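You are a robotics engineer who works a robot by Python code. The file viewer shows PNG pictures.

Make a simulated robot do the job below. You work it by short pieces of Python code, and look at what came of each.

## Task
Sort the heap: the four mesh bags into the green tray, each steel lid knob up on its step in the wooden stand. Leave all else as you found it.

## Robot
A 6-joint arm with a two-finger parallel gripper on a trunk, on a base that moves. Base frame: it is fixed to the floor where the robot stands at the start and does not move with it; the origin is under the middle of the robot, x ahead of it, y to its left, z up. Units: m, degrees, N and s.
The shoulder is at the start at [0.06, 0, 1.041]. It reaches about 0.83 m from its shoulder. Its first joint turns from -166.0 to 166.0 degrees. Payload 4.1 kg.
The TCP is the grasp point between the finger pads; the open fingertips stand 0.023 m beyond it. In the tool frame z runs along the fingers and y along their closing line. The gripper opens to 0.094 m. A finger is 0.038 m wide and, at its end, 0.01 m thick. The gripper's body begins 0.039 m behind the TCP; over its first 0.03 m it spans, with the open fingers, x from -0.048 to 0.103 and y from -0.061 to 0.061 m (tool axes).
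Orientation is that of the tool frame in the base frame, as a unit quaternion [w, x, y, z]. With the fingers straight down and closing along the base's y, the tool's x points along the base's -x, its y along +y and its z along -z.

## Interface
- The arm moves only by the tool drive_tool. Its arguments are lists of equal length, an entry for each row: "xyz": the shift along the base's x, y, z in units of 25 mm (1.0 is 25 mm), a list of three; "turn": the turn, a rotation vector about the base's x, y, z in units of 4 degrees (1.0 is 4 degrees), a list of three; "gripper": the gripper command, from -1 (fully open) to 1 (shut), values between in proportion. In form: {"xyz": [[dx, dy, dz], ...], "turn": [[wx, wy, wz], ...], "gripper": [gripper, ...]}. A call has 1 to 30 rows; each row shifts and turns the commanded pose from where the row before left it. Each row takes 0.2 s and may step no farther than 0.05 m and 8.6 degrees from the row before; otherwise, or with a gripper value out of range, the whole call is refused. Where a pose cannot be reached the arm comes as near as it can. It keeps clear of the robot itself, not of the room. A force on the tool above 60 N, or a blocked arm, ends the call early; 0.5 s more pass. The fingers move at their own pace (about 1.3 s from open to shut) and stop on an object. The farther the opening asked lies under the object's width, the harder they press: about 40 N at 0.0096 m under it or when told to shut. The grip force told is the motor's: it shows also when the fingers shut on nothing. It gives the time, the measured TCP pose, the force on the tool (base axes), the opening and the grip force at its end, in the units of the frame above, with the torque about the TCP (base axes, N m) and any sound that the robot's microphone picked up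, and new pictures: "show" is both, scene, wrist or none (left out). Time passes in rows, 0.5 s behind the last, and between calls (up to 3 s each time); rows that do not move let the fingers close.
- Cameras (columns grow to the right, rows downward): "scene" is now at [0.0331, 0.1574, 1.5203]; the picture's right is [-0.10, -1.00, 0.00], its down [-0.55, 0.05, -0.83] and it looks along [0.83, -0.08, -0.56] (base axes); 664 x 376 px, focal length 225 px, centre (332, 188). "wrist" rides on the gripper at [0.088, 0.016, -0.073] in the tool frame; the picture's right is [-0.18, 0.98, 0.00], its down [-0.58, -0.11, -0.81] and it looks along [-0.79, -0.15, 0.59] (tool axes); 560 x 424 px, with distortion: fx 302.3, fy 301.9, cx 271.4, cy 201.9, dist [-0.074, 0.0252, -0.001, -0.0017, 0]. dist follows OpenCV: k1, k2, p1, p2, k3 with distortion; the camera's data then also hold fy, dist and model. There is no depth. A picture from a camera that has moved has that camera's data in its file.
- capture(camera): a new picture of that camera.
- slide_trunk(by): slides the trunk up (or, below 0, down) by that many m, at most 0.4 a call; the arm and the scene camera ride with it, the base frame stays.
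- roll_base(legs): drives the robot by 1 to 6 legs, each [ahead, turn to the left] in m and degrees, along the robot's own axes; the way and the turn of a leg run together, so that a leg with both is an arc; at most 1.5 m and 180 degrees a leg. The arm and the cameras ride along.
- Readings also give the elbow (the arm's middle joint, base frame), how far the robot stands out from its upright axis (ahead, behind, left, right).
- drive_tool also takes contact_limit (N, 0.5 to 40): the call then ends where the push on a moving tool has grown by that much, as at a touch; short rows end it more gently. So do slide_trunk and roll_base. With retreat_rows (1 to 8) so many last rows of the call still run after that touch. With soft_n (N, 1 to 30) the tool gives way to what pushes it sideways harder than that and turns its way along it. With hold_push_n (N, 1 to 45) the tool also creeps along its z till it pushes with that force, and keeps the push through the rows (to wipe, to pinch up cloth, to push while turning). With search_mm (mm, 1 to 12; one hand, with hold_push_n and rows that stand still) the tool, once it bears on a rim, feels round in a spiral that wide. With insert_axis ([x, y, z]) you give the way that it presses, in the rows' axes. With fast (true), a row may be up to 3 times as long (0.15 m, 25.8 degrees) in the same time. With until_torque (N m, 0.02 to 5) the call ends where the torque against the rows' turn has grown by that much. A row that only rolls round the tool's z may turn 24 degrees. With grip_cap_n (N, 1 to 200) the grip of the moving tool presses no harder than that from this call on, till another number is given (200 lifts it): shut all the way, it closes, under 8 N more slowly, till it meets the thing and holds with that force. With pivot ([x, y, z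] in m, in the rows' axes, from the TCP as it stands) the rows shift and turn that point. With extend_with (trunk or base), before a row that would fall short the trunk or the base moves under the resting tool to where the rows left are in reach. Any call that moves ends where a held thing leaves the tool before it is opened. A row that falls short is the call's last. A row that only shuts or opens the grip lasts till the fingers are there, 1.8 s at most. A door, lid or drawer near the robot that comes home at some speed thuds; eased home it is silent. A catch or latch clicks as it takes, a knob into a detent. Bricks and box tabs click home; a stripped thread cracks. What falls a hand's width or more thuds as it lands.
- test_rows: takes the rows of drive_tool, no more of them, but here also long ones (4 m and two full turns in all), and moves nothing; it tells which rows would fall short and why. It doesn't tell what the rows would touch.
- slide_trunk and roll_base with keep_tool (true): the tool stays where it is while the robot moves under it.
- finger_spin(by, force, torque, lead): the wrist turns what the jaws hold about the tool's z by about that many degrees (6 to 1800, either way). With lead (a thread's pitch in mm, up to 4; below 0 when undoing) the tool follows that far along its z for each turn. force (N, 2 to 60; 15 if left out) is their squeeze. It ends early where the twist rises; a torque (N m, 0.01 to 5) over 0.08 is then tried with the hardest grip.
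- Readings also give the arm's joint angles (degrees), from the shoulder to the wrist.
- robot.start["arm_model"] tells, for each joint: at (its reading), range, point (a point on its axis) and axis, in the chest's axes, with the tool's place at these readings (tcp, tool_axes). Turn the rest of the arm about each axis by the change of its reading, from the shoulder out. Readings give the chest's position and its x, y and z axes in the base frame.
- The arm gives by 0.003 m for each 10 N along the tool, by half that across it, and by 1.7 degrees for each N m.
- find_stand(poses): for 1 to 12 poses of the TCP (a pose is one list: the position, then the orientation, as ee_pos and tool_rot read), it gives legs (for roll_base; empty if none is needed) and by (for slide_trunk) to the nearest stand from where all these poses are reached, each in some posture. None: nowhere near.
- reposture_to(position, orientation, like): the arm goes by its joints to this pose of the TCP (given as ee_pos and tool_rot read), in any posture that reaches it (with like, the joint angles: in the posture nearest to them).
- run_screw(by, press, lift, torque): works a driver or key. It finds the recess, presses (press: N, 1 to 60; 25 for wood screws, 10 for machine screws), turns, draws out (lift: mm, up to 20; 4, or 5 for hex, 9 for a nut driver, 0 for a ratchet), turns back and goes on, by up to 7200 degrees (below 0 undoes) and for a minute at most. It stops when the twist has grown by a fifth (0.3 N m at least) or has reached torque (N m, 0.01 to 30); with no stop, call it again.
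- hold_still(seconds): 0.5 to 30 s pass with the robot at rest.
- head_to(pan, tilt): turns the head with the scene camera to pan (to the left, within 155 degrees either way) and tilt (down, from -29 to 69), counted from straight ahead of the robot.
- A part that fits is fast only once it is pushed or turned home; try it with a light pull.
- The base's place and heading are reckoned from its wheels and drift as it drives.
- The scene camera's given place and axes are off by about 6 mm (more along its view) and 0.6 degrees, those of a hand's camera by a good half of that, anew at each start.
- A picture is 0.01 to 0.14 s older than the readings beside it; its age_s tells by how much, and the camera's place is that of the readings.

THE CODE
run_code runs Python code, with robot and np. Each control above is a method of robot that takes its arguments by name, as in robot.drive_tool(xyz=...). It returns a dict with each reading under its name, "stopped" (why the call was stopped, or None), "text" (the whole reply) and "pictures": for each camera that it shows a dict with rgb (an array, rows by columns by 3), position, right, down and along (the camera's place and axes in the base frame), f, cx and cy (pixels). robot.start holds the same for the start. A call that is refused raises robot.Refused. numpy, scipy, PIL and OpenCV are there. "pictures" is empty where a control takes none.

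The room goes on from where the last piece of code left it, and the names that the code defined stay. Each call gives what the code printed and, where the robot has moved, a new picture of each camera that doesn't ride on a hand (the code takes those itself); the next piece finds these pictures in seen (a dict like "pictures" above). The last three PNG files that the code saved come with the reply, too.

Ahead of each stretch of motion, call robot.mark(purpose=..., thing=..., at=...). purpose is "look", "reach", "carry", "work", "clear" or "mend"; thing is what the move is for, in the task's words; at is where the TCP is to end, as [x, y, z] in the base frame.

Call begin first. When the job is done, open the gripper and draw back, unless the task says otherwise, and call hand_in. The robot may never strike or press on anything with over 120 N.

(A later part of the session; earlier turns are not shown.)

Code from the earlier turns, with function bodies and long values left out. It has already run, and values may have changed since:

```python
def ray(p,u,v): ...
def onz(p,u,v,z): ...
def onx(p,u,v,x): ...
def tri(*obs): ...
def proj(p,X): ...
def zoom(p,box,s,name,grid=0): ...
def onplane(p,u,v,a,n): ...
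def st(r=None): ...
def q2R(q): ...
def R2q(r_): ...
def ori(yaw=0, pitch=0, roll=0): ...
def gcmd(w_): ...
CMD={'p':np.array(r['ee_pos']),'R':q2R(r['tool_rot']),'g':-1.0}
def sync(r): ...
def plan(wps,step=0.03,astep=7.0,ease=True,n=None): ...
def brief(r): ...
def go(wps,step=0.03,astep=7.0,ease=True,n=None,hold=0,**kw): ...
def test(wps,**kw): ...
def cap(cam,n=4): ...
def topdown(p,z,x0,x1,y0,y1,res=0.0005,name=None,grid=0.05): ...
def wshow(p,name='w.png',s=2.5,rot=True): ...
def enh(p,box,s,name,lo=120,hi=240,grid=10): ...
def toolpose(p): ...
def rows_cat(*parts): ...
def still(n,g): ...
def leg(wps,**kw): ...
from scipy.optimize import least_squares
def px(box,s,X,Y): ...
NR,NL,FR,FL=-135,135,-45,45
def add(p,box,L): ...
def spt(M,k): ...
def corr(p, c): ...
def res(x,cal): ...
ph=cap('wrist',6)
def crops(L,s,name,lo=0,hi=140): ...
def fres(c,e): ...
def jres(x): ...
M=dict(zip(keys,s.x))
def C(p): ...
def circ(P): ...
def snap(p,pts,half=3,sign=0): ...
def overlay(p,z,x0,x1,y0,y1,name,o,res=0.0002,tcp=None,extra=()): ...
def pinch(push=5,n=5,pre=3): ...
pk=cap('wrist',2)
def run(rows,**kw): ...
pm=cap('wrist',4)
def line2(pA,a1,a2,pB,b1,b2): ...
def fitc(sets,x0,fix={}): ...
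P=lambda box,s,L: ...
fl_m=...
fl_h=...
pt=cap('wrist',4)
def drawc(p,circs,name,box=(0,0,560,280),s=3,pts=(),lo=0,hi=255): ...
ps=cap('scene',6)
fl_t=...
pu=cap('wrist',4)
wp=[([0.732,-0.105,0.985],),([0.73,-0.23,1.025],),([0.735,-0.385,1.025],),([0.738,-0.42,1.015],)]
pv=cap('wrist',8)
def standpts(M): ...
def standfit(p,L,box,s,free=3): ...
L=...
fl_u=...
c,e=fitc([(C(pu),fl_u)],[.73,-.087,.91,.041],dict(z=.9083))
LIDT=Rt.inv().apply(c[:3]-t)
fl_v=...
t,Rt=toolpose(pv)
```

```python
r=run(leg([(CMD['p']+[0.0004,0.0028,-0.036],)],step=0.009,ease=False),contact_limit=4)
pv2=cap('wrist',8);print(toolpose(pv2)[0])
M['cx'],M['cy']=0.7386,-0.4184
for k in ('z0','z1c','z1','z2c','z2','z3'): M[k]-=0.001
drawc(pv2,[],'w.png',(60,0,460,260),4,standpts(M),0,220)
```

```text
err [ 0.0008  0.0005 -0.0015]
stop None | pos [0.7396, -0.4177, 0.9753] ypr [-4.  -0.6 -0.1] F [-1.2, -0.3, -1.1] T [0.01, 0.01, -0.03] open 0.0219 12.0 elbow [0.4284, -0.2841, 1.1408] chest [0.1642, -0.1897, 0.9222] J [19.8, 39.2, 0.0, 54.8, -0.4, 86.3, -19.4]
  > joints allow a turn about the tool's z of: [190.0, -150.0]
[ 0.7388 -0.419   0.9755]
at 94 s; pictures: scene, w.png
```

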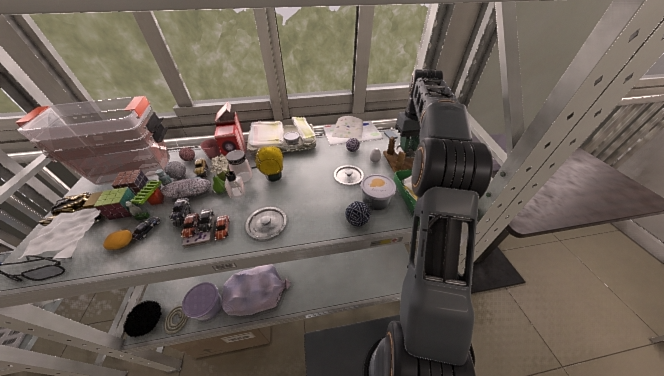

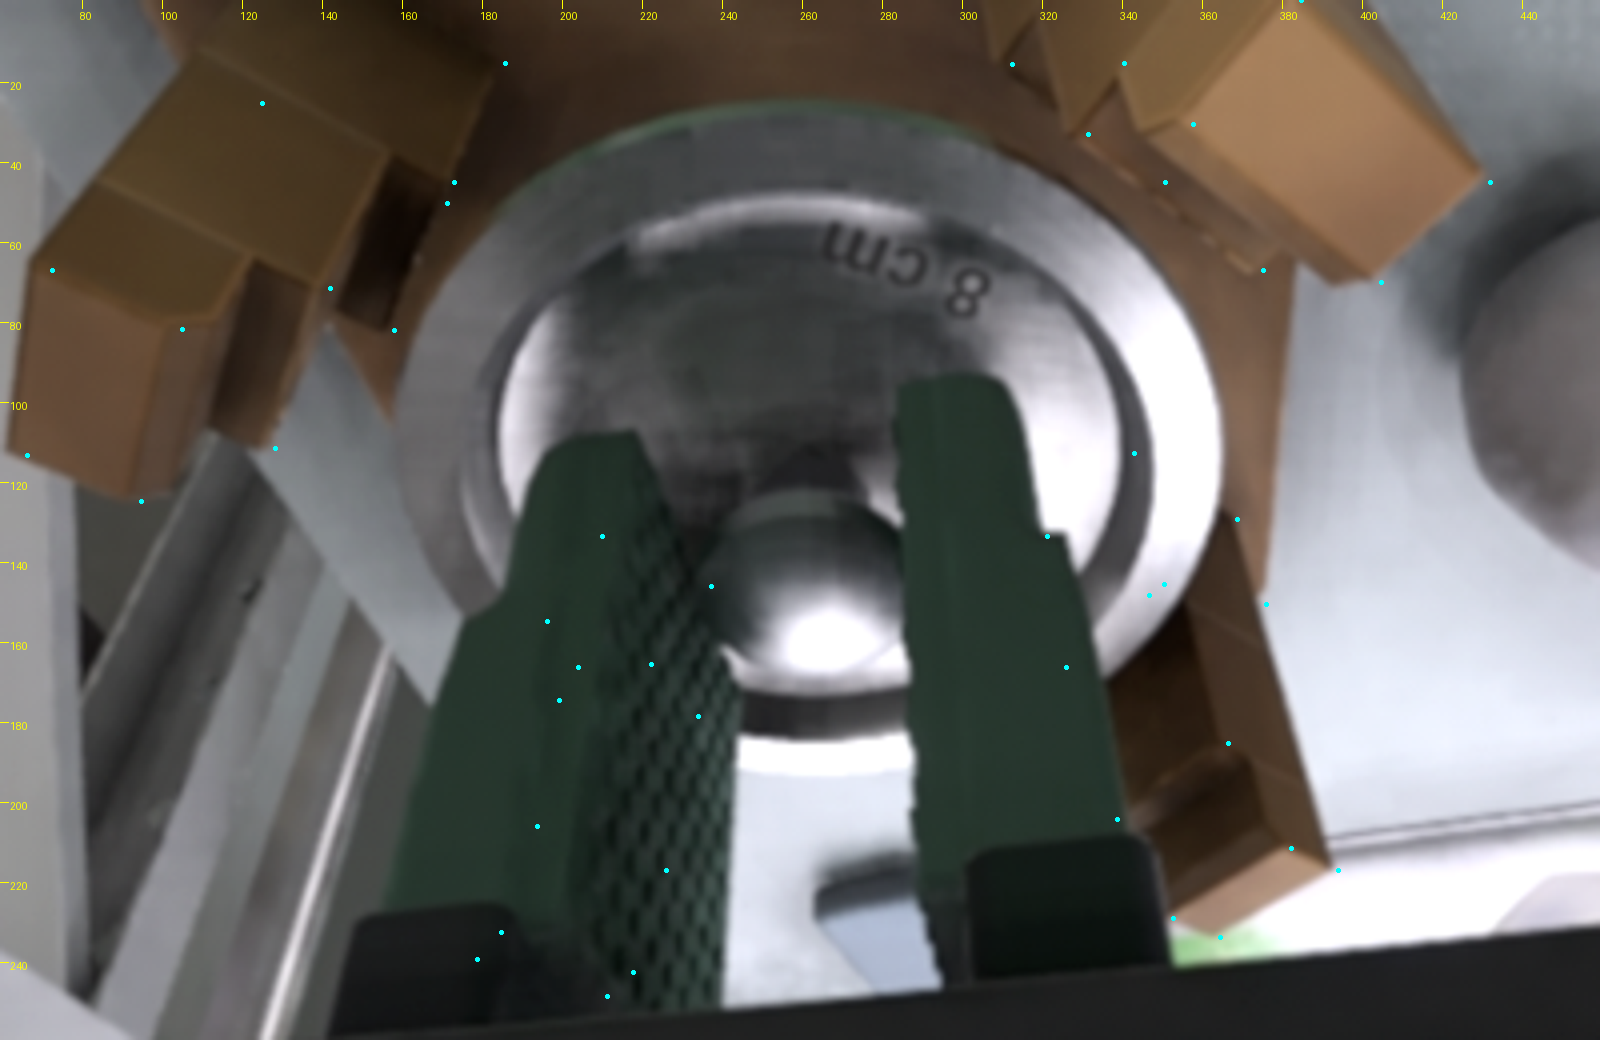

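```python
L=[((NR,'Ro',-1,'z3'),(33,262)),((NR,'Ro',1,'z3'),(7,450)),((NR,'r4',-1,'z3'),(168,322)),((NR,'r4',1,'z3'),(125,497)),((NR,'r2',-1,'z2c'),(318,283)),((NR,'r2',1,'z2c'),(262,447)),((NR,'r1',1,'z1c'),(385,330)),((NR,'r1',-1,'z1c'),(448,180)),
((NL,'Ro',-1,'z3'),(1483,172)),((NL,'r4',-1,'z3'),(1370,280)),((NL,'r4',1,'z3'),(1180,120)),((NL,'r2',1,'z2c'),(1072,135)),((NL,'r1',1,'z1c'),(997,62)),
((FL,'Ro',1,'z3'),(1332,866)),((FL,'Ro',-1,'z3'),(1213,935)),((FL,'r4',1,'z3'),(1285,846)),((FL,'B',0,'z0'),(1260,600))]
print('stand',standfit(pv2,L,(60,0),4,2),standfit(pv2,L,(60,0),4,3))
t,Rt=toolpose(pv2);print('lid by tool',t+Rt.apply(LIDT))
```

```text
stand (array([ 0.738 , -0.4192,  0.    ]), 0.69) (array([ 0.738 , -0.4192,  0.0001]), 0.69)
lid by tool [ 0.738  -0.4188  0.9481]
at 94 s; pictures: none, as the robot has not moved
```

```python
r=run(leg([(CMD['p']+[0,-0.0003,-0.033],)],step=0.004,ease=False),contact_limit=3)
pv3=cap('wrist',4);print(toolpose(pv3)[0])
drawc(pv3,[],'w.png',(20,0,500,280),3,standpts(M),0,220)
```

```text
err [-0.0006 -0.0004  0.0057]
stop stopped in row 9: the force on the tool changed by as much as was asked; the commanded pose now lies on the row's line, as far along as the tool got | pos [0.7386, -0.4187, 0.9487] ypr [-4.  -0.6 -0.1] F [-0.1, -0.2, 0.5] T [0.0, 0.0, -0.01] open 0.0219 12.4 elbow [0.4284, -0.2841, 1.1408] chest [0.1641, -0.1897, 0.9222] J [19.9, 39.3, 0.0, 59.3, -0.4, 81.8, -19.4]
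  > joints allow a turn about the tool's z of: [190.0, -150.0]
  > stopped in row 9: the force on the tool changed by as much as was asked; the commanded pose now lies on the row's line, as far along as the tool got
[ 0.7395 -0.4195  0.9478]
at 96 s; pictures: scene, w.png
```

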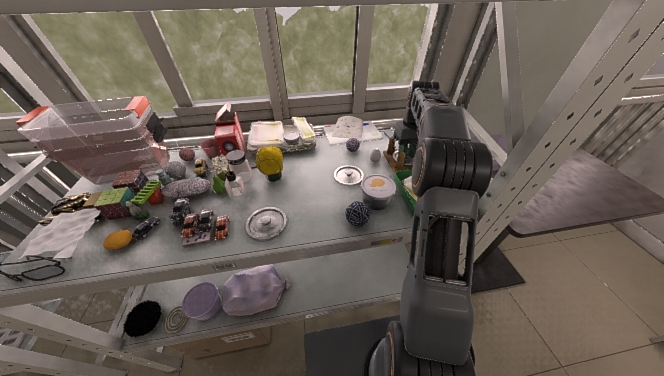

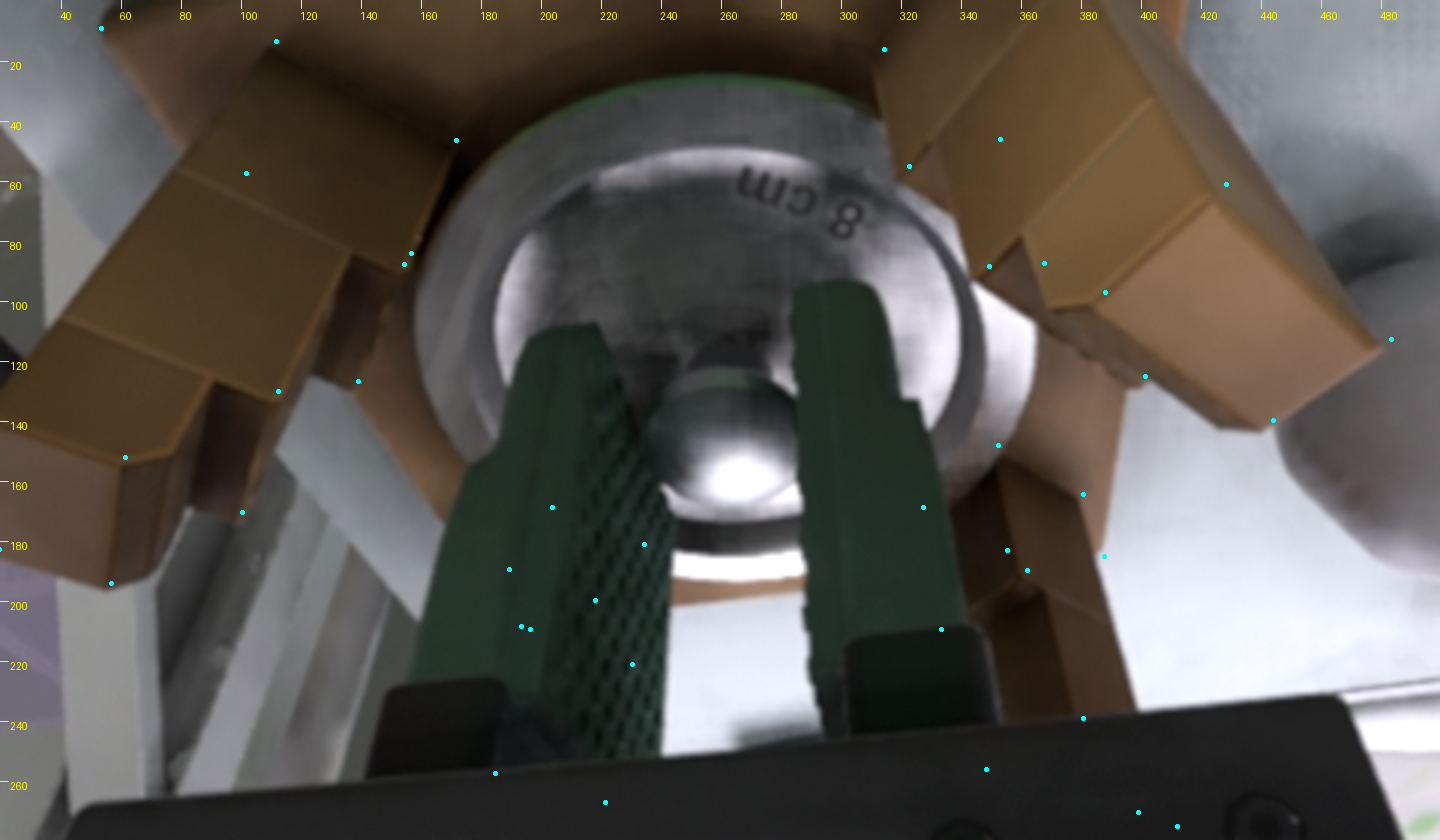

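```python
fl_k=P((0,0),2,[(735,57),(790,75),(816,135),(795,200),(745,243),(690,255),(630,240),(595,190),(600,140),(640,88),(690,63)])
c9,e=fitc([(C(pk),fl_k)],[.71,-.21,.91,.046],dict(z=.9088));print(c9,e)
robot.mark(purpose="clear",thing="steel lid (8 cm) in the stand",at=[0.733,-0.415,1.015])
CMD['g']=gcmd(0.038)
r=run(rows_cat(still(3,CMD['g']),leg([(CMD['p']+[0,0,0.035],),([0.733,-0.415,1.015],)],step=0.025,ease=False)))
px1=cap('wrist',4);drawc(px1,[(0.738,-0.419,0.9205,0.0416)],'a.png',(80,0,440,260),3,(),0,230)
robot.mark(purpose="reach",thing="steel lid (9 cm)",at=[c9[0],c9[1],0.935])
r=run(leg([([0.716,-0.29,1.015],),([c9[0],c9[1]-0.006,0.985],),([c9[0],c9[1],0.954],)],step=0.035))
pt9=cap('wrist',4);print(toolpose(pt9)[0])
drawc(pt9,[c9,(c9[0],c9[1],0.9185,0.012)],'w.png',(100,0,440,220),4)
```

```text
[ 0.7126 -0.213   0.9088  0.0467] 0.5
  err [-0.0002  0.0022  0.0003]
stop None | pos [0.7328, -0.4128, 1.0153] ypr [-4.  -0.6 -0.1] F [-0.7, -0.3, 0.5] T [-0.01, 0.01, 0.02] open 0.0376 0.1 elbow [0.4257, -0.2781, 1.1478] chest [0.1642, -0.1897, 0.9222] J [19.6, 37.9, 0.0, 50.4, -0.4, 92.2, -19.3]
  > joints allow a turn about the tool's z of: [190.0, -150.0]
  err [-0.001  -0.0007  0.0026]
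stop None | pos [0.7116, -0.2137, 0.9566] ypr [-4.  -0.7 -0.3] F [-0.2, 0.0, 0.2] T [-0.03, 0.02, 0.01] open 0.0376 0.1 elbow [0.3812, -0.2006, 1.1905] chest [0.1641, -0.1896, 0.9222] J [-1.2, 23.3, 0.0, 83.1, -0.2, 74.2, 1.7]
  > joints allow a turn about the tool's z of: [170.0, -170.0]
[ 0.7114 -0.2146  0.9571]
at 101 s; pictures: scene, a.png, w.png
```

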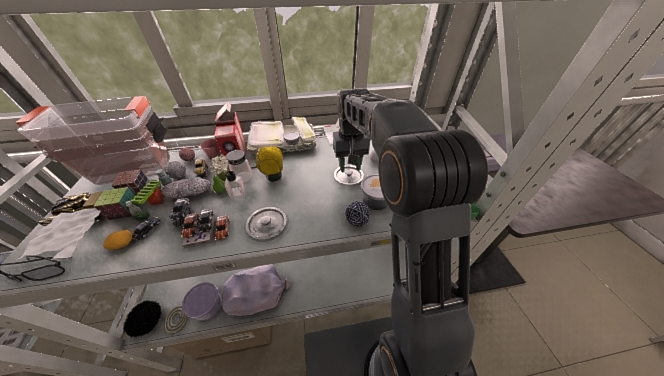

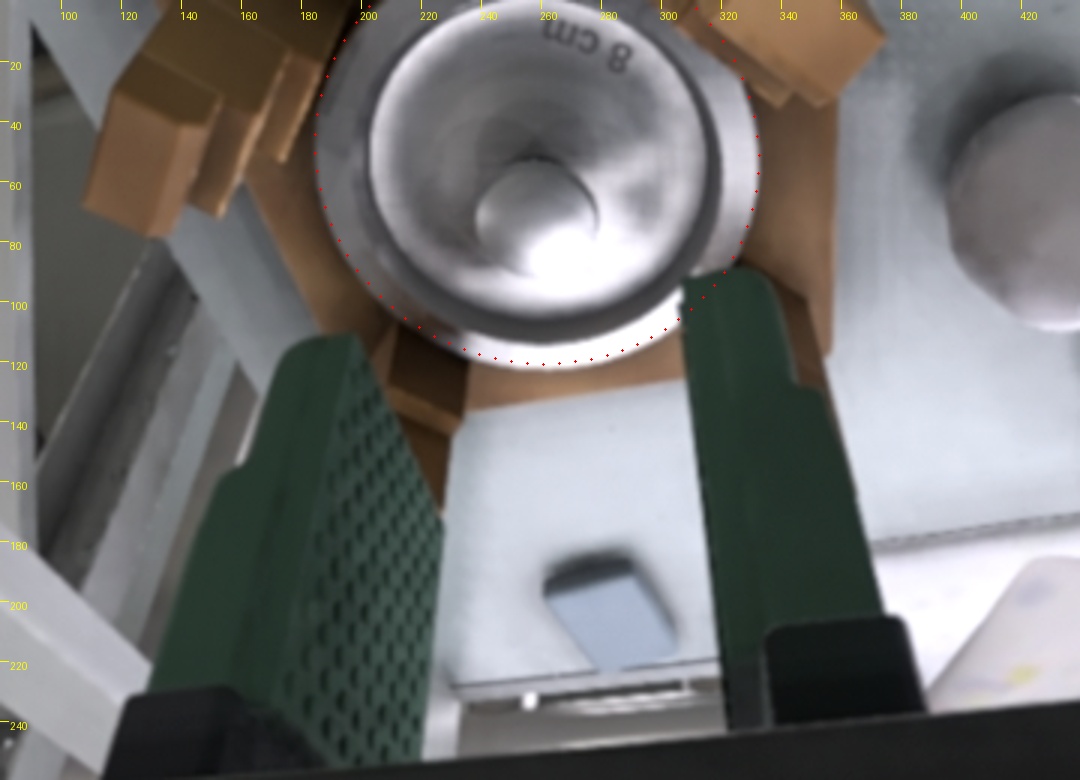

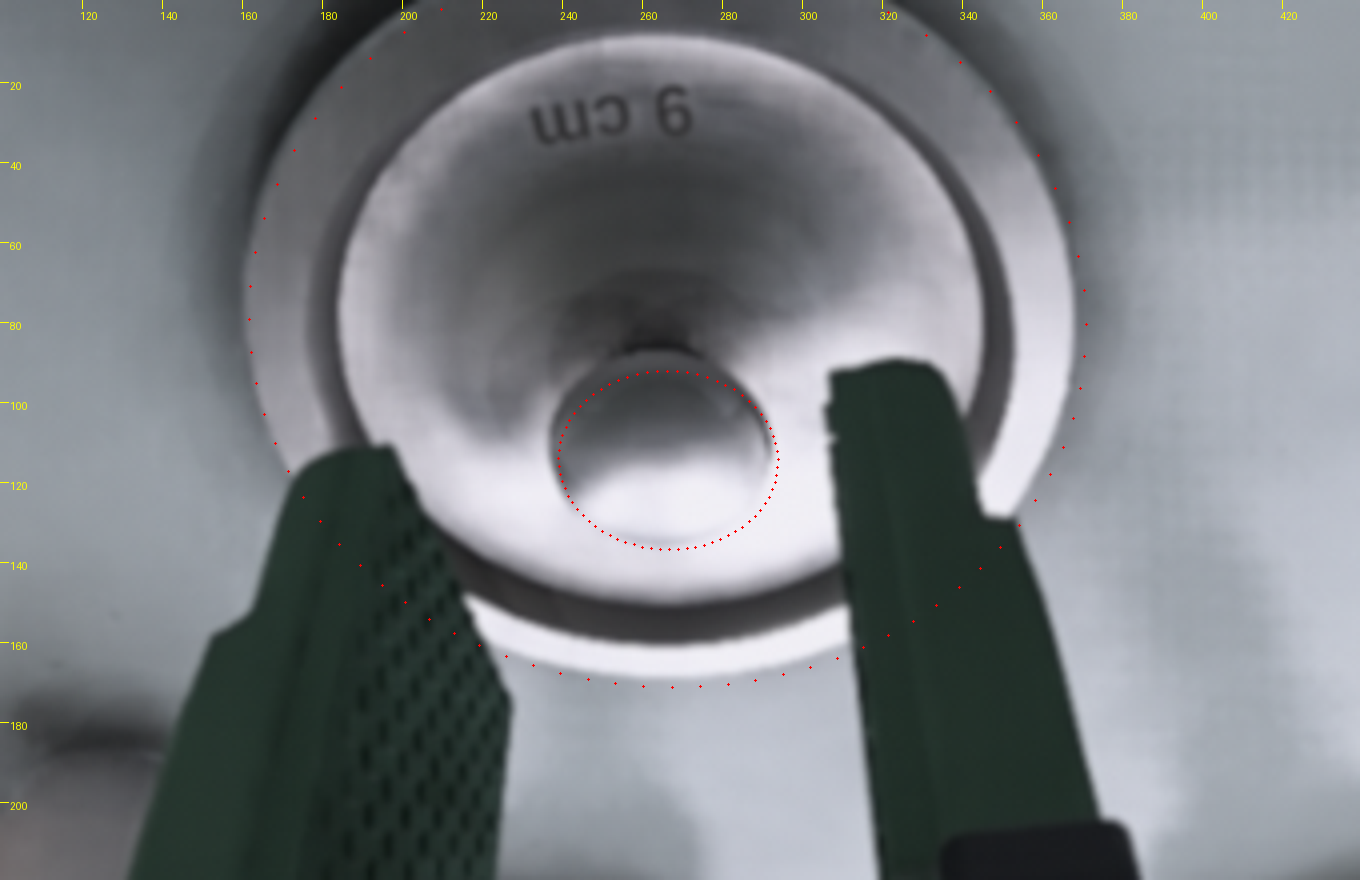

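```python
fl=P((100,0),4,[(412,2),(300,122),(250,240),(246,330),(280,455),(895,3),(1020,125),(1070,260),(1072,370),(1030,485),(660,678),(500,643),(830,651)])
c,e=fitc([(C(pt9),fl)],[.71,-.21,.91,.046],dict(z=.9088));t,_=toolpose(pt9);print(c,e,c[:3]-t)
r=run(leg([(CMD['p']+[c[0]-t[0],c[1]-t[1],-0.0212],)],step=0.007,ease=False),contact_limit=5)
r=run(still(1,1.0),grip_cap_n=15)
pu9=cap('wrist',4);zoom(pu9,(100,0,440,240),4,'w.png',20);print(toolpose(pu9)[0])
```

```text
[ 0.7108 -0.2133  0.9088  0.0462] 0.29 [-0.0006  0.0012 -0.0483]
  err [0.0006 0.0014 0.0002]
stop None | pos [0.712, -0.2107, 0.9343] ypr [-4.  -0.7 -0.1] F [0.3, -0.2, 0.5] T [-0.03, 0.04, 0.01] open 0.0376 0.0 elbow [0.3838, -0.1961, 1.1928] chest [0.1641, -0.1896, 0.9222] J [-1.6, 24.2, 0.0, 85.7, -0.2, 70.7, 2.1]
  > joints allow a turn about the tool's z of: [170.0, -170.0]
  err [0.0001 0.0003 0.0005]
stop None | pos [0.7118, -0.2111, 0.9347] ypr [-4.  -0.4 -0.4] F [0.0, 0.1, -0.3] T [0.0, 0.02, 0.01] open 0.024 12.1 elbow [0.3829, -0.1995, 1.1896] chest [0.1642, -0.1897, 0.9222] J [-1.6, 24.0, 0.0, 85.9, -0.3, 70.6, 2.1]
  > mean force: [0.17, -0.04, 0.01]
  > joints allow a turn about the tool's z of: [170.0, -170.0]
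[ 0.7109 -0.2114  0.9349]
at 104 s; pictures: scene, w.png
```

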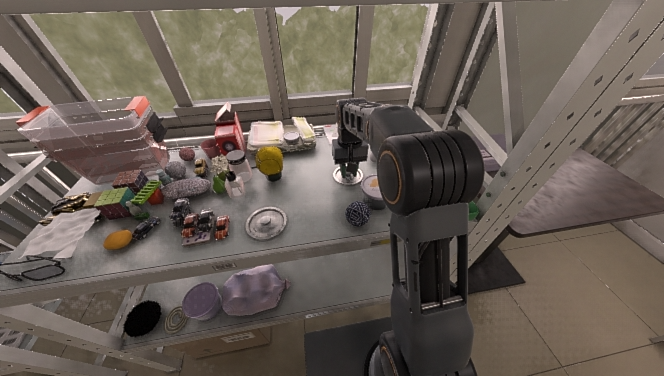

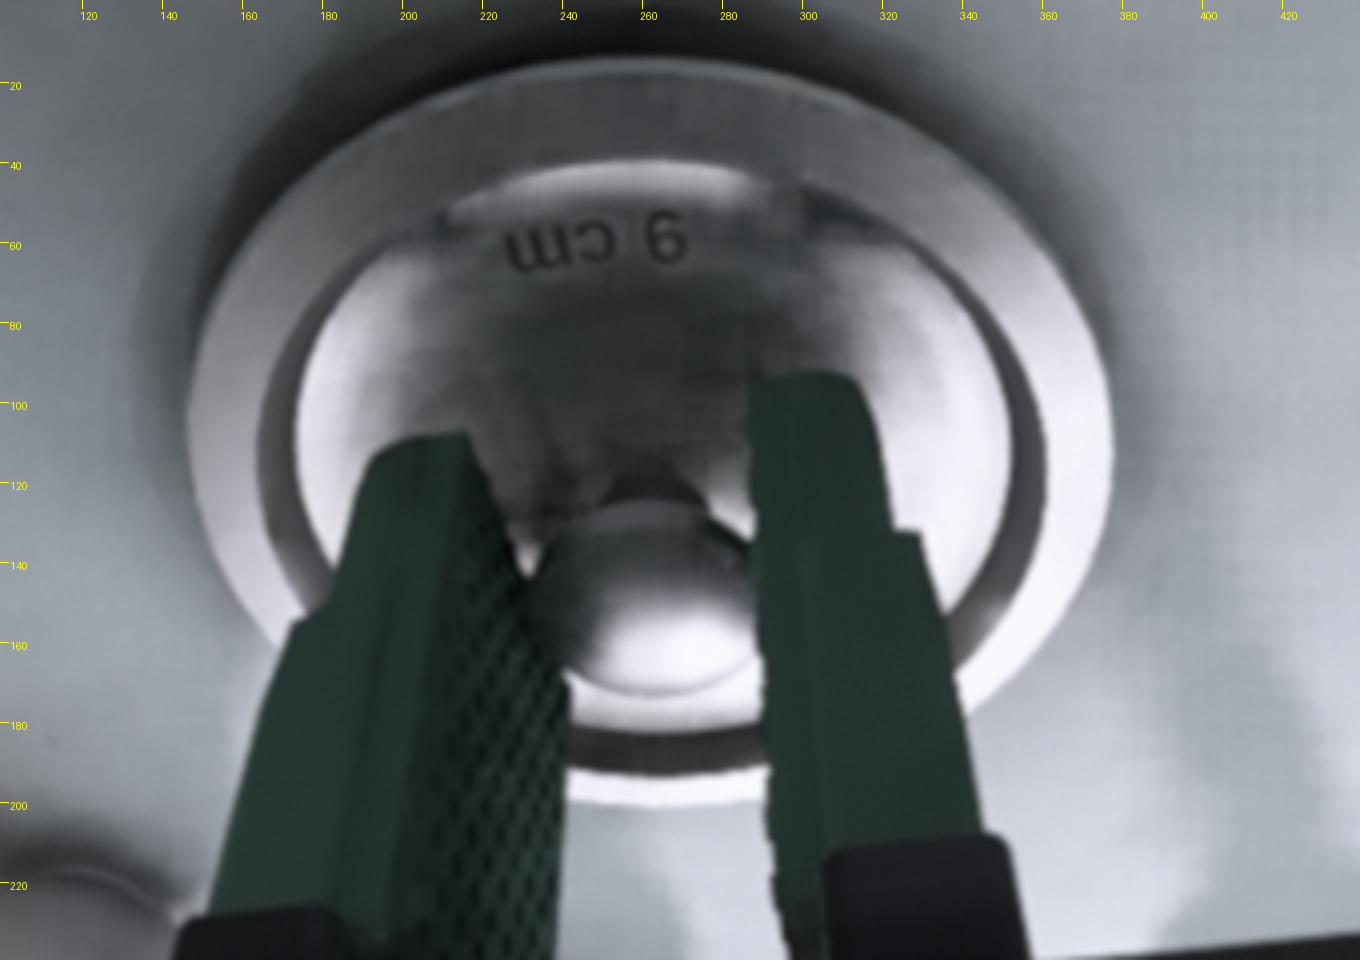

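```python
fl=P((100,0),4,[(640,56),(460,85),(300,185),(200,335),(187,430),(225,570),(275,645),(840,92),(1010,205),(1100,365),(1113,470),(1070,615),(975,708),(660,806)])
c,e=fitc([(C(pu9),fl)],[.71,-.21,.91,.046],dict(z=.9086));t,Rt=toolpose(pu9);LID9=Rt.inv().apply(c[:3]-t);print(c,e,LID9)
robot.mark(purpose="carry",thing="steel lid (9 cm) to the middle step of the stand",at=[0.738,-0.419,0.967])
r=run(leg([([0.712,-0.218,0.985],),([0.722,-0.29,1.026],),([0.735,-0.395,1.026],),([0.738,-0.418,1.018],)],step=0.03))
pv9=cap('wrist',8);print(toolpose(pv9)[0])
M['cx'],M['cy']=0.7382,-0.419
drawc(pv9,[],'w.png',(80,0,440,260),4,standpts(M),0,220)
```

```text
[ 0.7114 -0.2111  0.9086  0.0464] 0.29 [-0.0007  0.0004  0.0263]
  err [-0.0019 -0.0006 -0.0017]
stop None | pos [0.7361, -0.4186, 1.0163] ypr [-4.1 -0.3 -0. ] F [-0.2, -0.3, -0.6] T [0.0, 0.05, 0.0] open 0.024 12.4 elbow [0.4325, -0.2837, 1.1389] chest [0.1641, -0.1897, 0.9222] J [20.1, 39.5, 0.0, 47.4, -0.2, 93.4, -19.7]
  > joints allow a turn about the tool's z of: [190.0, -150.0]
[ 0.7347 -0.4212  1.0178]
at 107 s; pictures: scene, w.png
```

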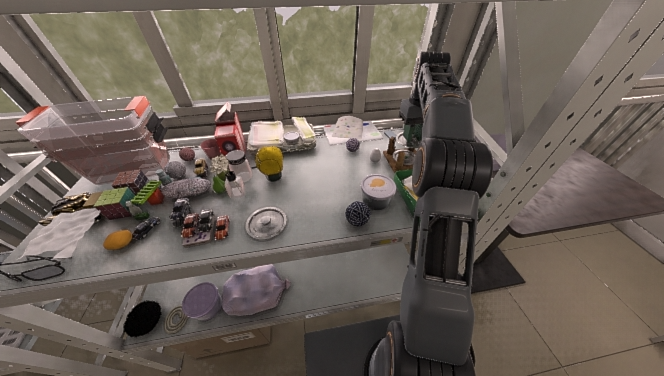

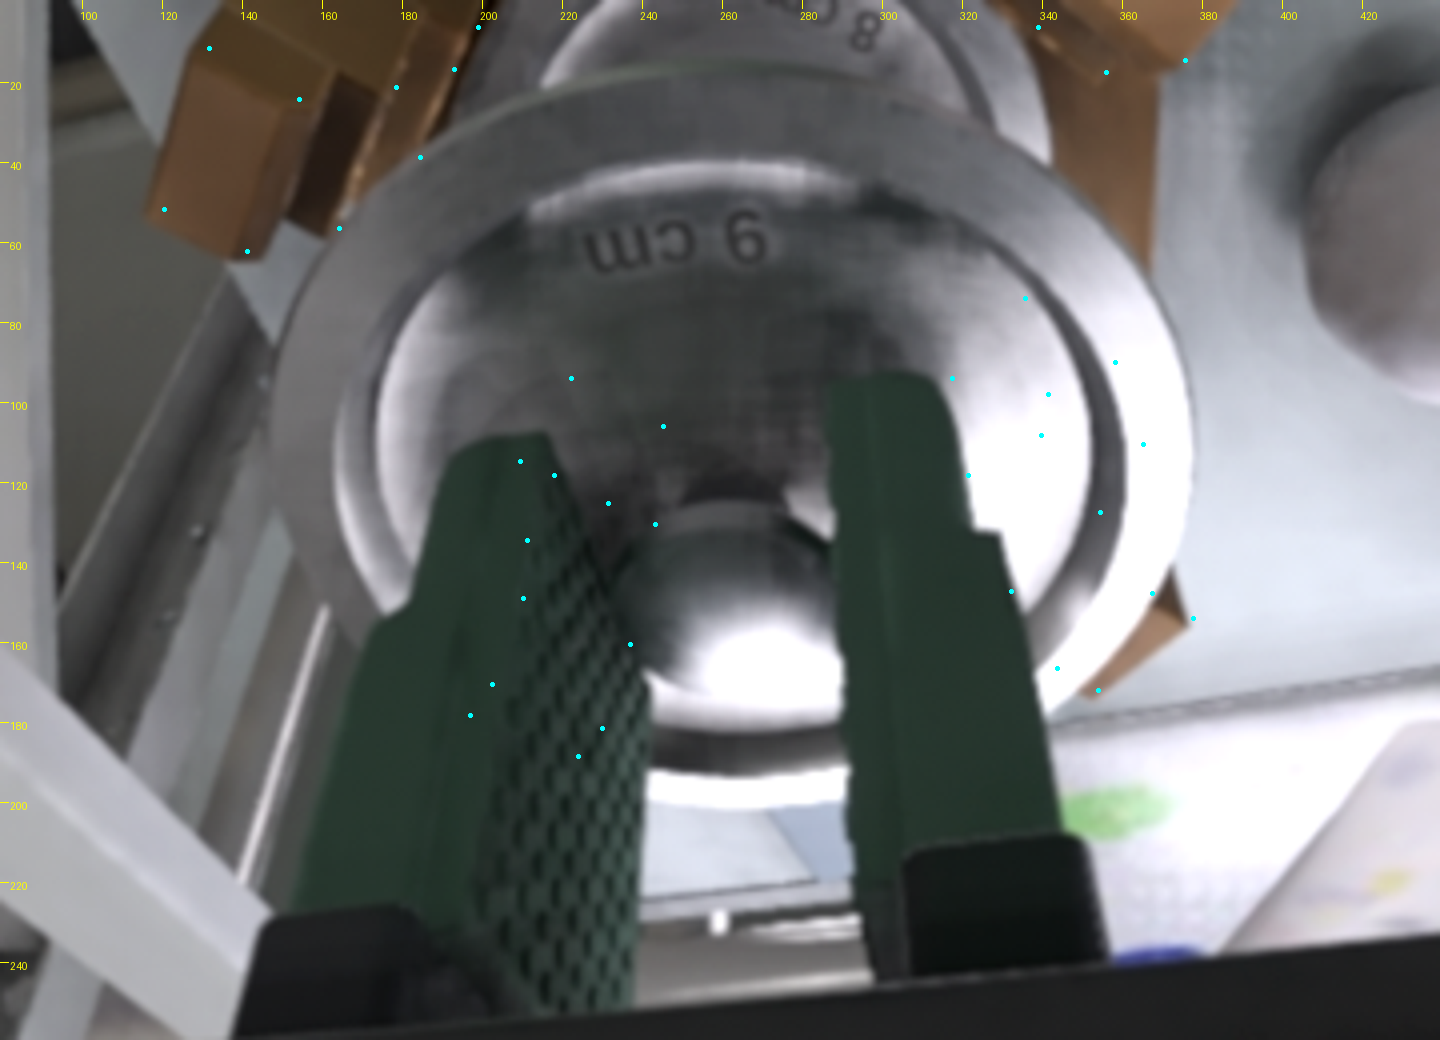

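```python
L=[((NR,'Ro',-1,'z3'),(192,47)),((NR,'Ro',1,'z3'),(146,215)),((NR,'r4',-1,'z3'),(283,103)),((NR,'r4',1,'z3'),(232,260)),((FL,'Ro',1,'z3'),(1189,625)),((FL,'Ro',-1,'z3'),(1092,700)),((NL,'r4',-1,'z3'),(1176,70)),((NL,'r2',-1,'z2c'),(1097,80))]
s3=standfit(pv9,L,(80,0),4,3);print('stand',standfit(pv9,L,(80,0),4,2),s3)
t,Rt=toolpose(pv9);lid=t+Rt.apply(LID9);print('lid',lid);d=s3[0][:2]-lid[:2];print(d)
dz=(M['z2']+s3[0][2]+0.005)-lid[2];print(dz)
r=run(leg([(CMD['p']+[d[0],d[1],dz],)],step=0.008,ease=False),contact_limit=4)
pv92=cap('wrist',8);print(toolpose(pv92)[0])
drawc(pv92,[],'w.png',(60,0,460,260),4,standpts(M),0,220)
```

```text
stand (array([ 0.7383, -0.4204,  0.    ]), 1.24) (array([ 0.7377, -0.4201,  0.0016]), 0.62)
lid [ 0.7354 -0.4209  0.9915]
[0.0023 0.0008]
-0.023460437510789522
  err [ 0.0009 -0.0016  0.0013]
stop None | pos [0.7403, -0.4191, 0.995] ypr [-4.1 -0.3 -0. ] F [-0.5, 0.9, -0.4] T [-0.03, 0.03, 0.02] open 0.024 11.9 elbow [0.4345, -0.2866, 1.1376] chest [0.1641, -0.1897, 0.9222] J [19.8, 40.0, 0.0, 50.6, -0.2, 89.8, -19.4]
  > joints allow a turn about the tool's z of: [190.0, -150.0]
[ 0.7407 -0.4189  0.9942]
at 108 s; pictures: scene, w.png
```

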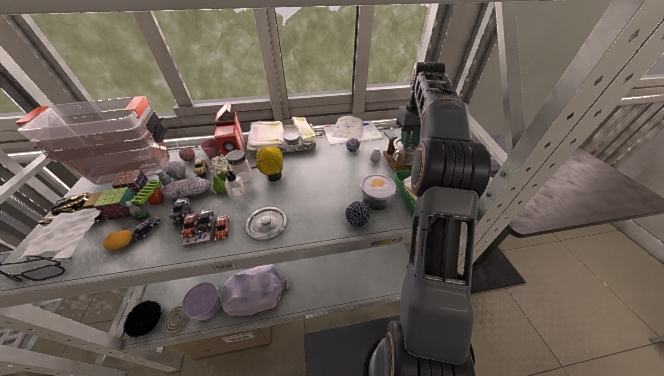

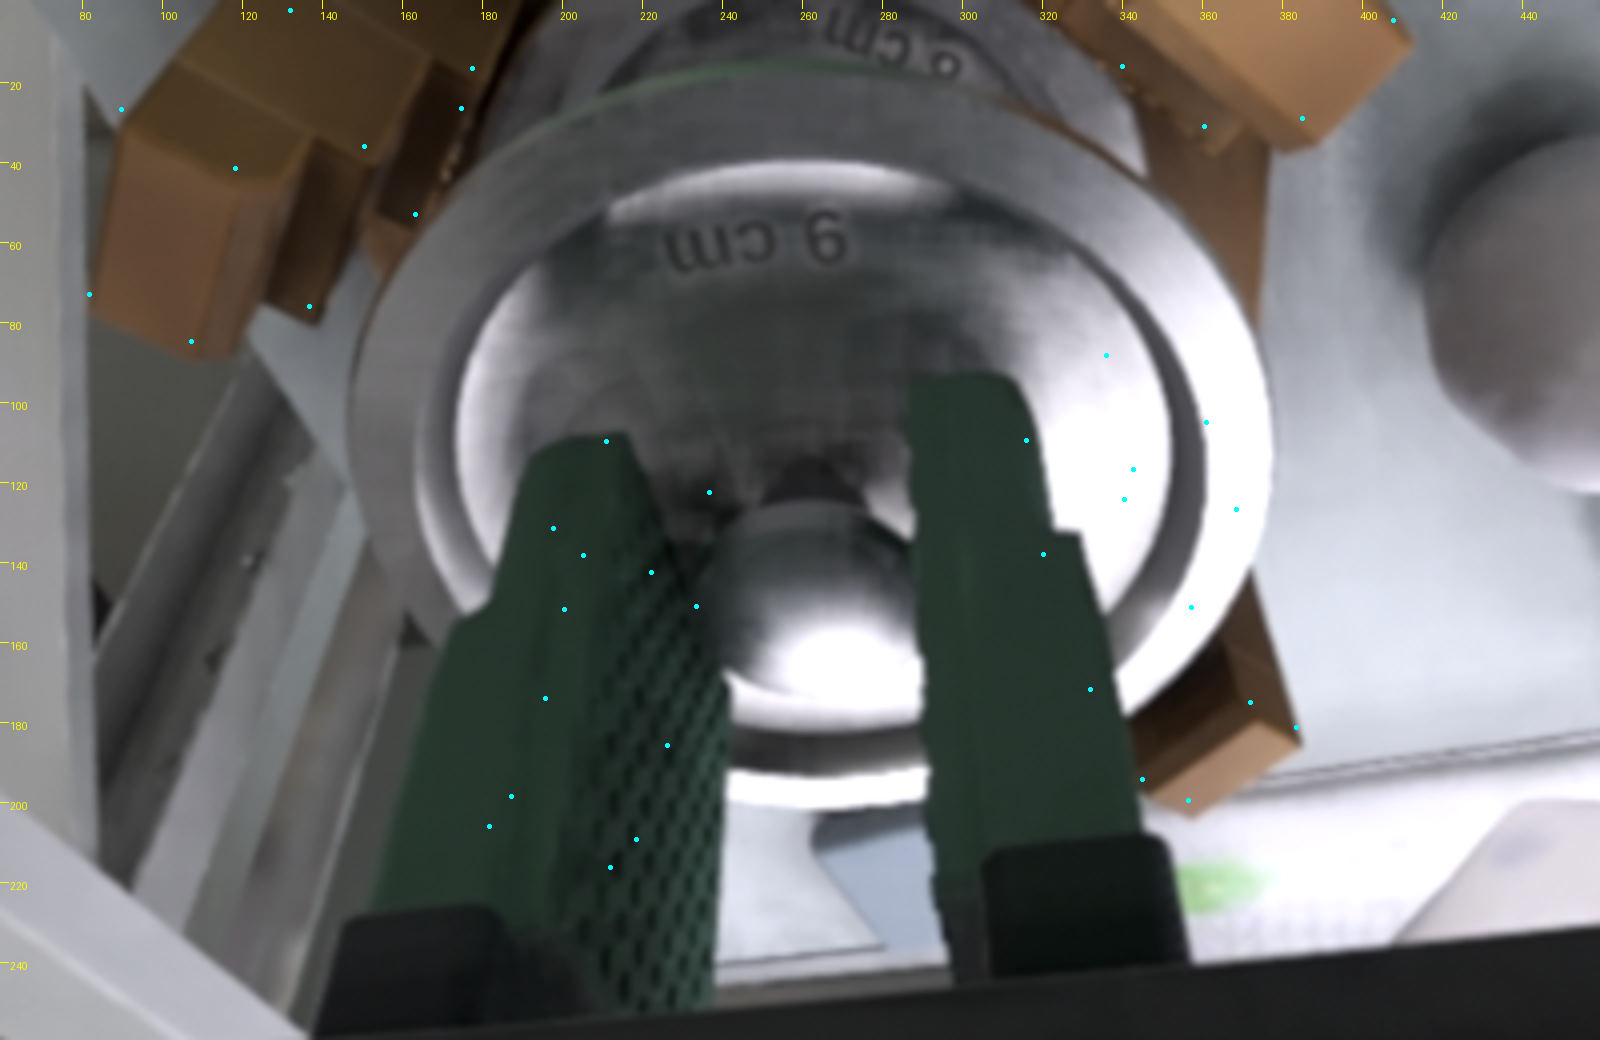

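```python
L=[((NR,'Ro',-1,'z3'),(126,127)),((NR,'Ro',1,'z3'),(89,311)),((NR,'r4',-1,'z3'),(240,187)),((NR,'r4',1,'z3'),(195,359)),((NR,'r2',-1,'z2c'),(371,167)),((NR,'r2',1,'z2c'),(316,324)),((FL,'Ro',1,'z3'),(1303,745)),((FL,'Ro',-1,'z3'),(1193,819)),((FL,'r4',1,'z3'),(1256,720)),((NL,'r4',-1,'z3'),(1312,148)),((NL,'Ro',-1,'z3'),(1414,45)),((NL,'r2',-1,'z2c'),(1214,156))]
s3=standfit(pv92,L,(60,0),4,3);print('stand',standfit(pv92,L,(60,0),4,2),s3)
t,Rt=toolpose(pv92);lid=t+Rt.apply(LID9);print('lid',lid);d=s3[0][:2]-lid[:2];print(d,(M['z1']+s3[0][2])-lid[2])
```

```text
stand (array([ 0.7398, -0.4189,  0.    ]), 2.14) (array([ 0.7391, -0.4185,  0.002 ]), 0.86)
lid [ 0.7413 -0.4185  0.9679]
[-0.0023 -0.    ] -0.026616202237552566
at 108 s; pictures: none, as the robot has not moved
```

```python
p_=CMD['p'].copy()
a=leg([(p_+[-0.0019,0,-0.0015],)],n=1,ease=False)
b=leg([(p_+[-0.0019,0,-0.031],)],step=0.004,ease=False)
r=run(rows_cat(a,b),contact_limit=3)
pv93=cap('wrist',8);print(toolpose(pv93)[0])
drawc(pv93,[],'w.png',(40,0,480,270),3,standpts(M),0,220)
```

```text
err [-0.0004 -0.0005  0.0166]
stop stopped in row 7: the force on the tool changed by as much as was asked; the commanded pose now lies on the row's line, as far along as the tool got | pos [0.7375, -0.4188, 0.9799] ypr [-3.8 -0.5 -0.1] F [0.2, -0.3, 0.5] T [0.02, 0.0, 0.01] open 0.0241 12.2 elbow [0.427, -0.2818, 1.1422] chest [0.1641, -0.1897, 0.9221] J [20.0, 38.9, 0.0, 54.9, -0.2, 86.6, -19.7]
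  > joints allow a turn about the tool's z of: [190.0, -150.0]
  > stopped in row 7: the force on the tool changed by as much as was asked; the commanded pose now lies on the row's line, as far along as the tool got
[ 0.7375 -0.4196  0.9779]
at 110 s; pictures: scene, w.png
```

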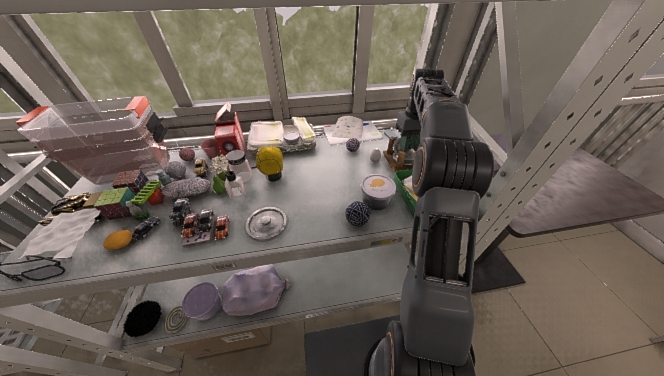

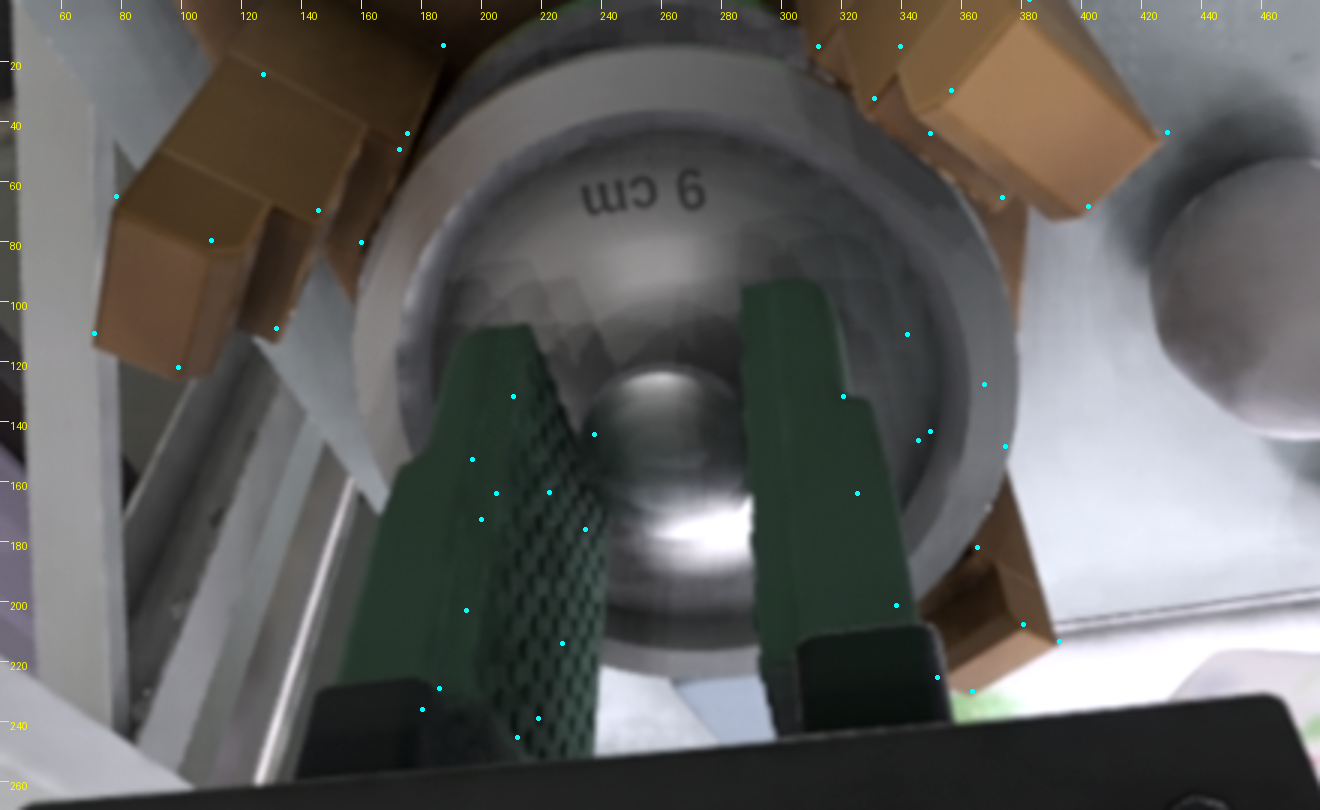

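```python
enh(pv93,(120,0,420,250),5,'w.png',10,170,10)
```

```text
at 110 s; pictures: w.png
```

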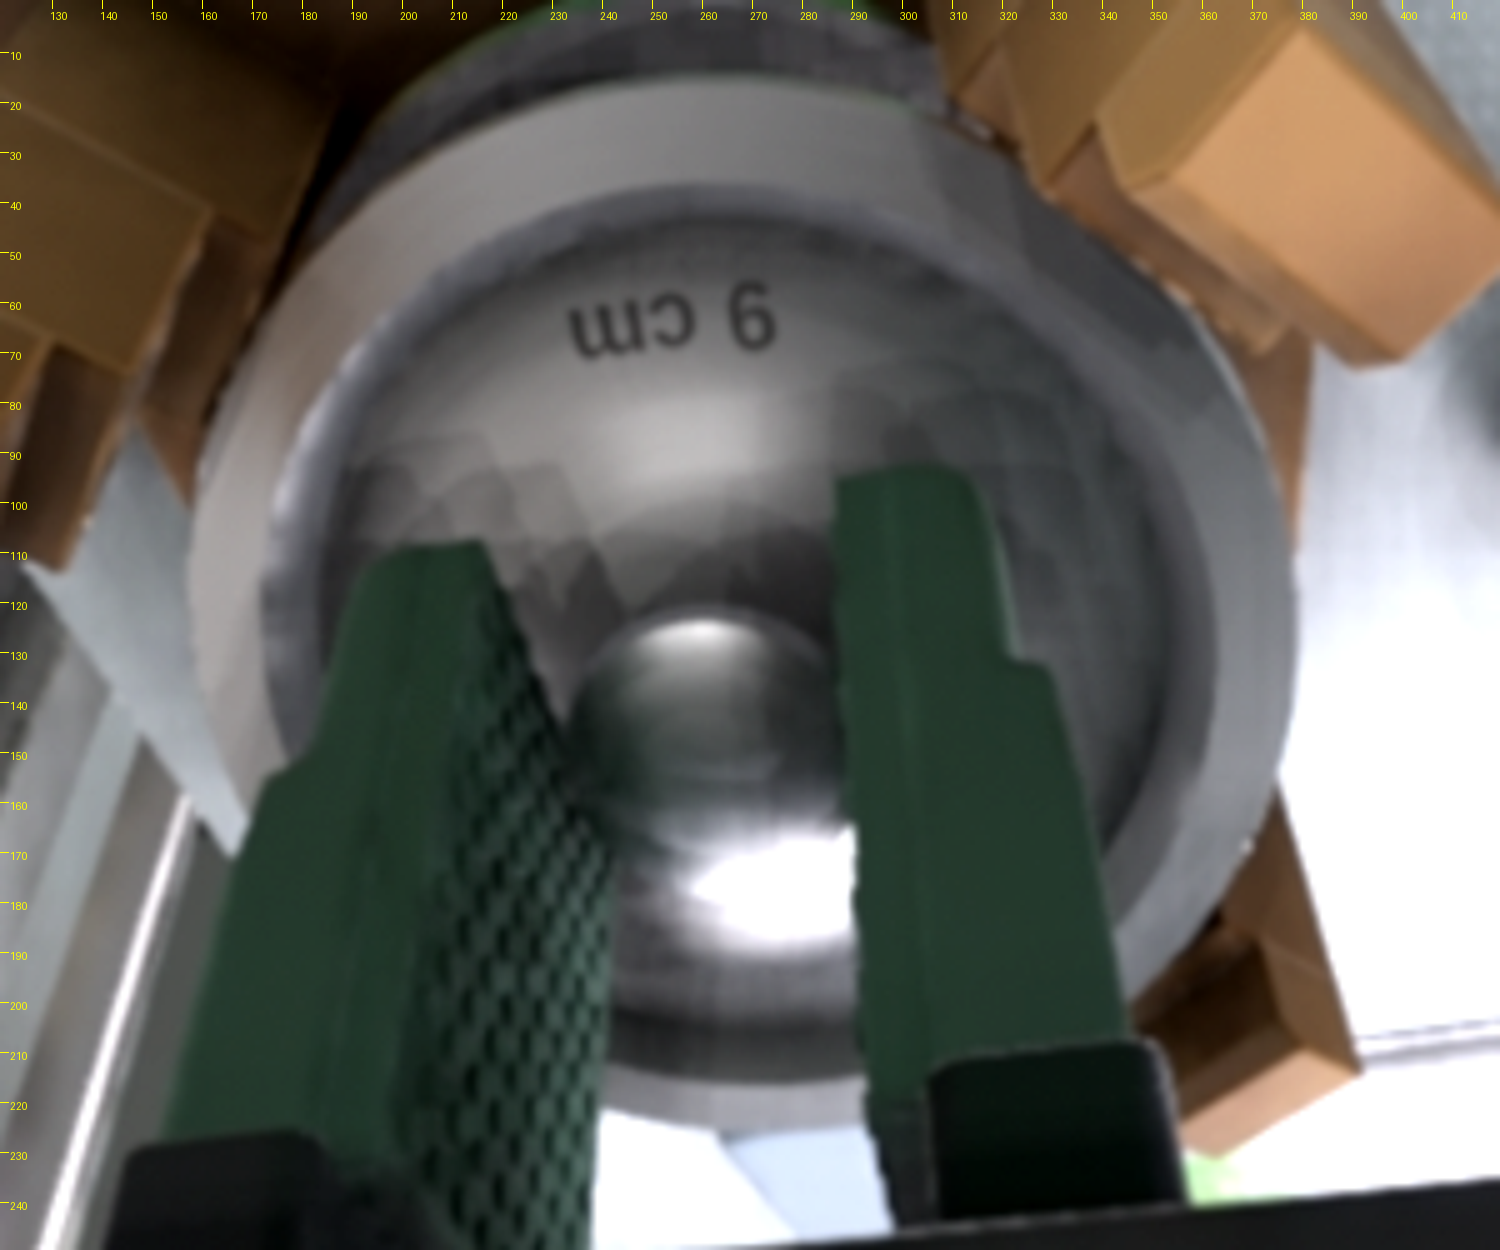

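```python
def fitlid(p,pts,r_,x0):
    q=C(p);rays=[ray(q,*uv) for uv in pts]
    def f(v):
        c=v[:3];n=np.array([v[3],v[4],1.]);n/=np.linalg.norm(n)
        return np.array([np.linalg.norm(o+d*((c-o)@n)/(d@n)-c)-r_ for o,d in rays])*1000
    s=least_squares(f,x0);n=np.array([s.x[3],s.x[4],1.]);n/=np.linalg.norm(n)
    return s.x[:3],n,round(float(np.sqrt(np.mean(s.fun**2))),2)
def report(c,n,r_,s3):
    print('centre-stand',c[:2]-s3[:2],'z',c[2]-s3[2],'tilt',np.degrees(np.arccos(n[2])),n)
    for nm,a in (('NR',NR),('NL',NL),('FR',FR),('FL',FL)):
        a=np.radians(a+M['psi']);e=np.array([np.cos(a),np.sin(a),0]);u=e-n*(e@n);u/=np.linalg.norm(u);Pp=c+r_*u
        print(nm,'radial',round((Pp[:2]-s3[:2])@e[:2],4),'z',round(Pp[2]-s3[2],4))
fl=P((120,0),5,[(710,73),(540,98),(380,190),(270,310),(200,470),(188,580),(205,720),(245,815),(880,93),(1030,170),(1160,285),(1260,445),(1298,610),(1280,760),(1220,900),(1140,992),(610,1110),(720,1130),(860,1126)])
c,n,e=fitlid(pv93,fl,0.0464,[.738,-.419,.953,-.3,0]);print(c,n,e)
L=[((NR,'Ro',-1,'z3'),(116,206)),((NR,'Ro',1,'z3'),(93,345)),((NR,'r4',-1,'z3'),(214,251)),((NR,'r4',1,'z3'),(180,378)),((NR,'r2',-1,'z2c'),(319,223)),((NR,'r2',1,'z2c'),(277,342)),((FL,'Ro',1,'z3'),(1058,643)),((FL,'Ro',-1,'z3'),(971,695)),((FL,'r4',1,'z3'),(1022,630)),((NL,'r4',-1,'z3'),(1082,217)),((NL,'Ro',-1,'z3'),(1162,141)),((NL,'r4',1,'z3'),(940,109)),((NL,'r2',-1,'z2c'),(997,213)),((NL,'r2',1,'z2c'),(868,119))]
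s3,e=standfit(pv93,L,(40,0),3,3);print(s3,e);report(c,n,.0464,s3)
print({k:round(M[k],4) for k in M})
t,Rt=toolpose(pv93);print('tcp-stand',t-s3*[1,1,0])
# earlier level picture as a check of the method
fl0=P((100,0),4,[(640,56),(460,85),(300,185),(200,335),(187,430),(225,570),(275,645),(840,92),(1010,205),(1100,365),(1113,470),(1070,615),(975,708),(660,806)])
print(fitlid(pu9,fl0,.0464,[.71,-.21,.909,0,0]))
```

```text
[ 0.7414 -0.4195  0.952 ] [-0.3311 -0.0234  0.9433] 0.17
[ 0.7392 -0.4196  0.0003] 0.99
centre-stand [0.0022 0.0001] z 0.9517748729437878 tilt 19.385913446136044 [-0.3311 -0.0234  0.9433]
NR radial 0.0431 z 0.9398
NL radial 0.0441 z 0.9427
FR radial 0.0468 z 0.9608
FL radial 0.0465 z 0.9637
{'cx': 0.7382, 'cy': -0.419, 'psi': np.float64(-3.3278), 'w': np.float64(0.0088), 'Ro': np.float64(0.0638), 'r1': np.float64(0.0437), 'r2': np.float64(0.0488), 'r3': np.float64(0.0533), 'r4': np.float64(0.0557), 'B': np.float64(0.08), 'z0': np.float64(0.9132), 'z1c': np.float64(0.9385), 'z1': np.float64(0.9393), 'z2c': np.float64(0.9607), 'z2': np.float64(0.9615), 'z3': np.float64(0.9722)}
tcp-stand [-0.0017 -0.      0.9779]
(array([ 0.7114, -0.2112,  0.9084]), array([-0.0084, -0.0066,  0.9999]), 0.25)
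at 110 s; pictures: none, as the robot has not moved
```

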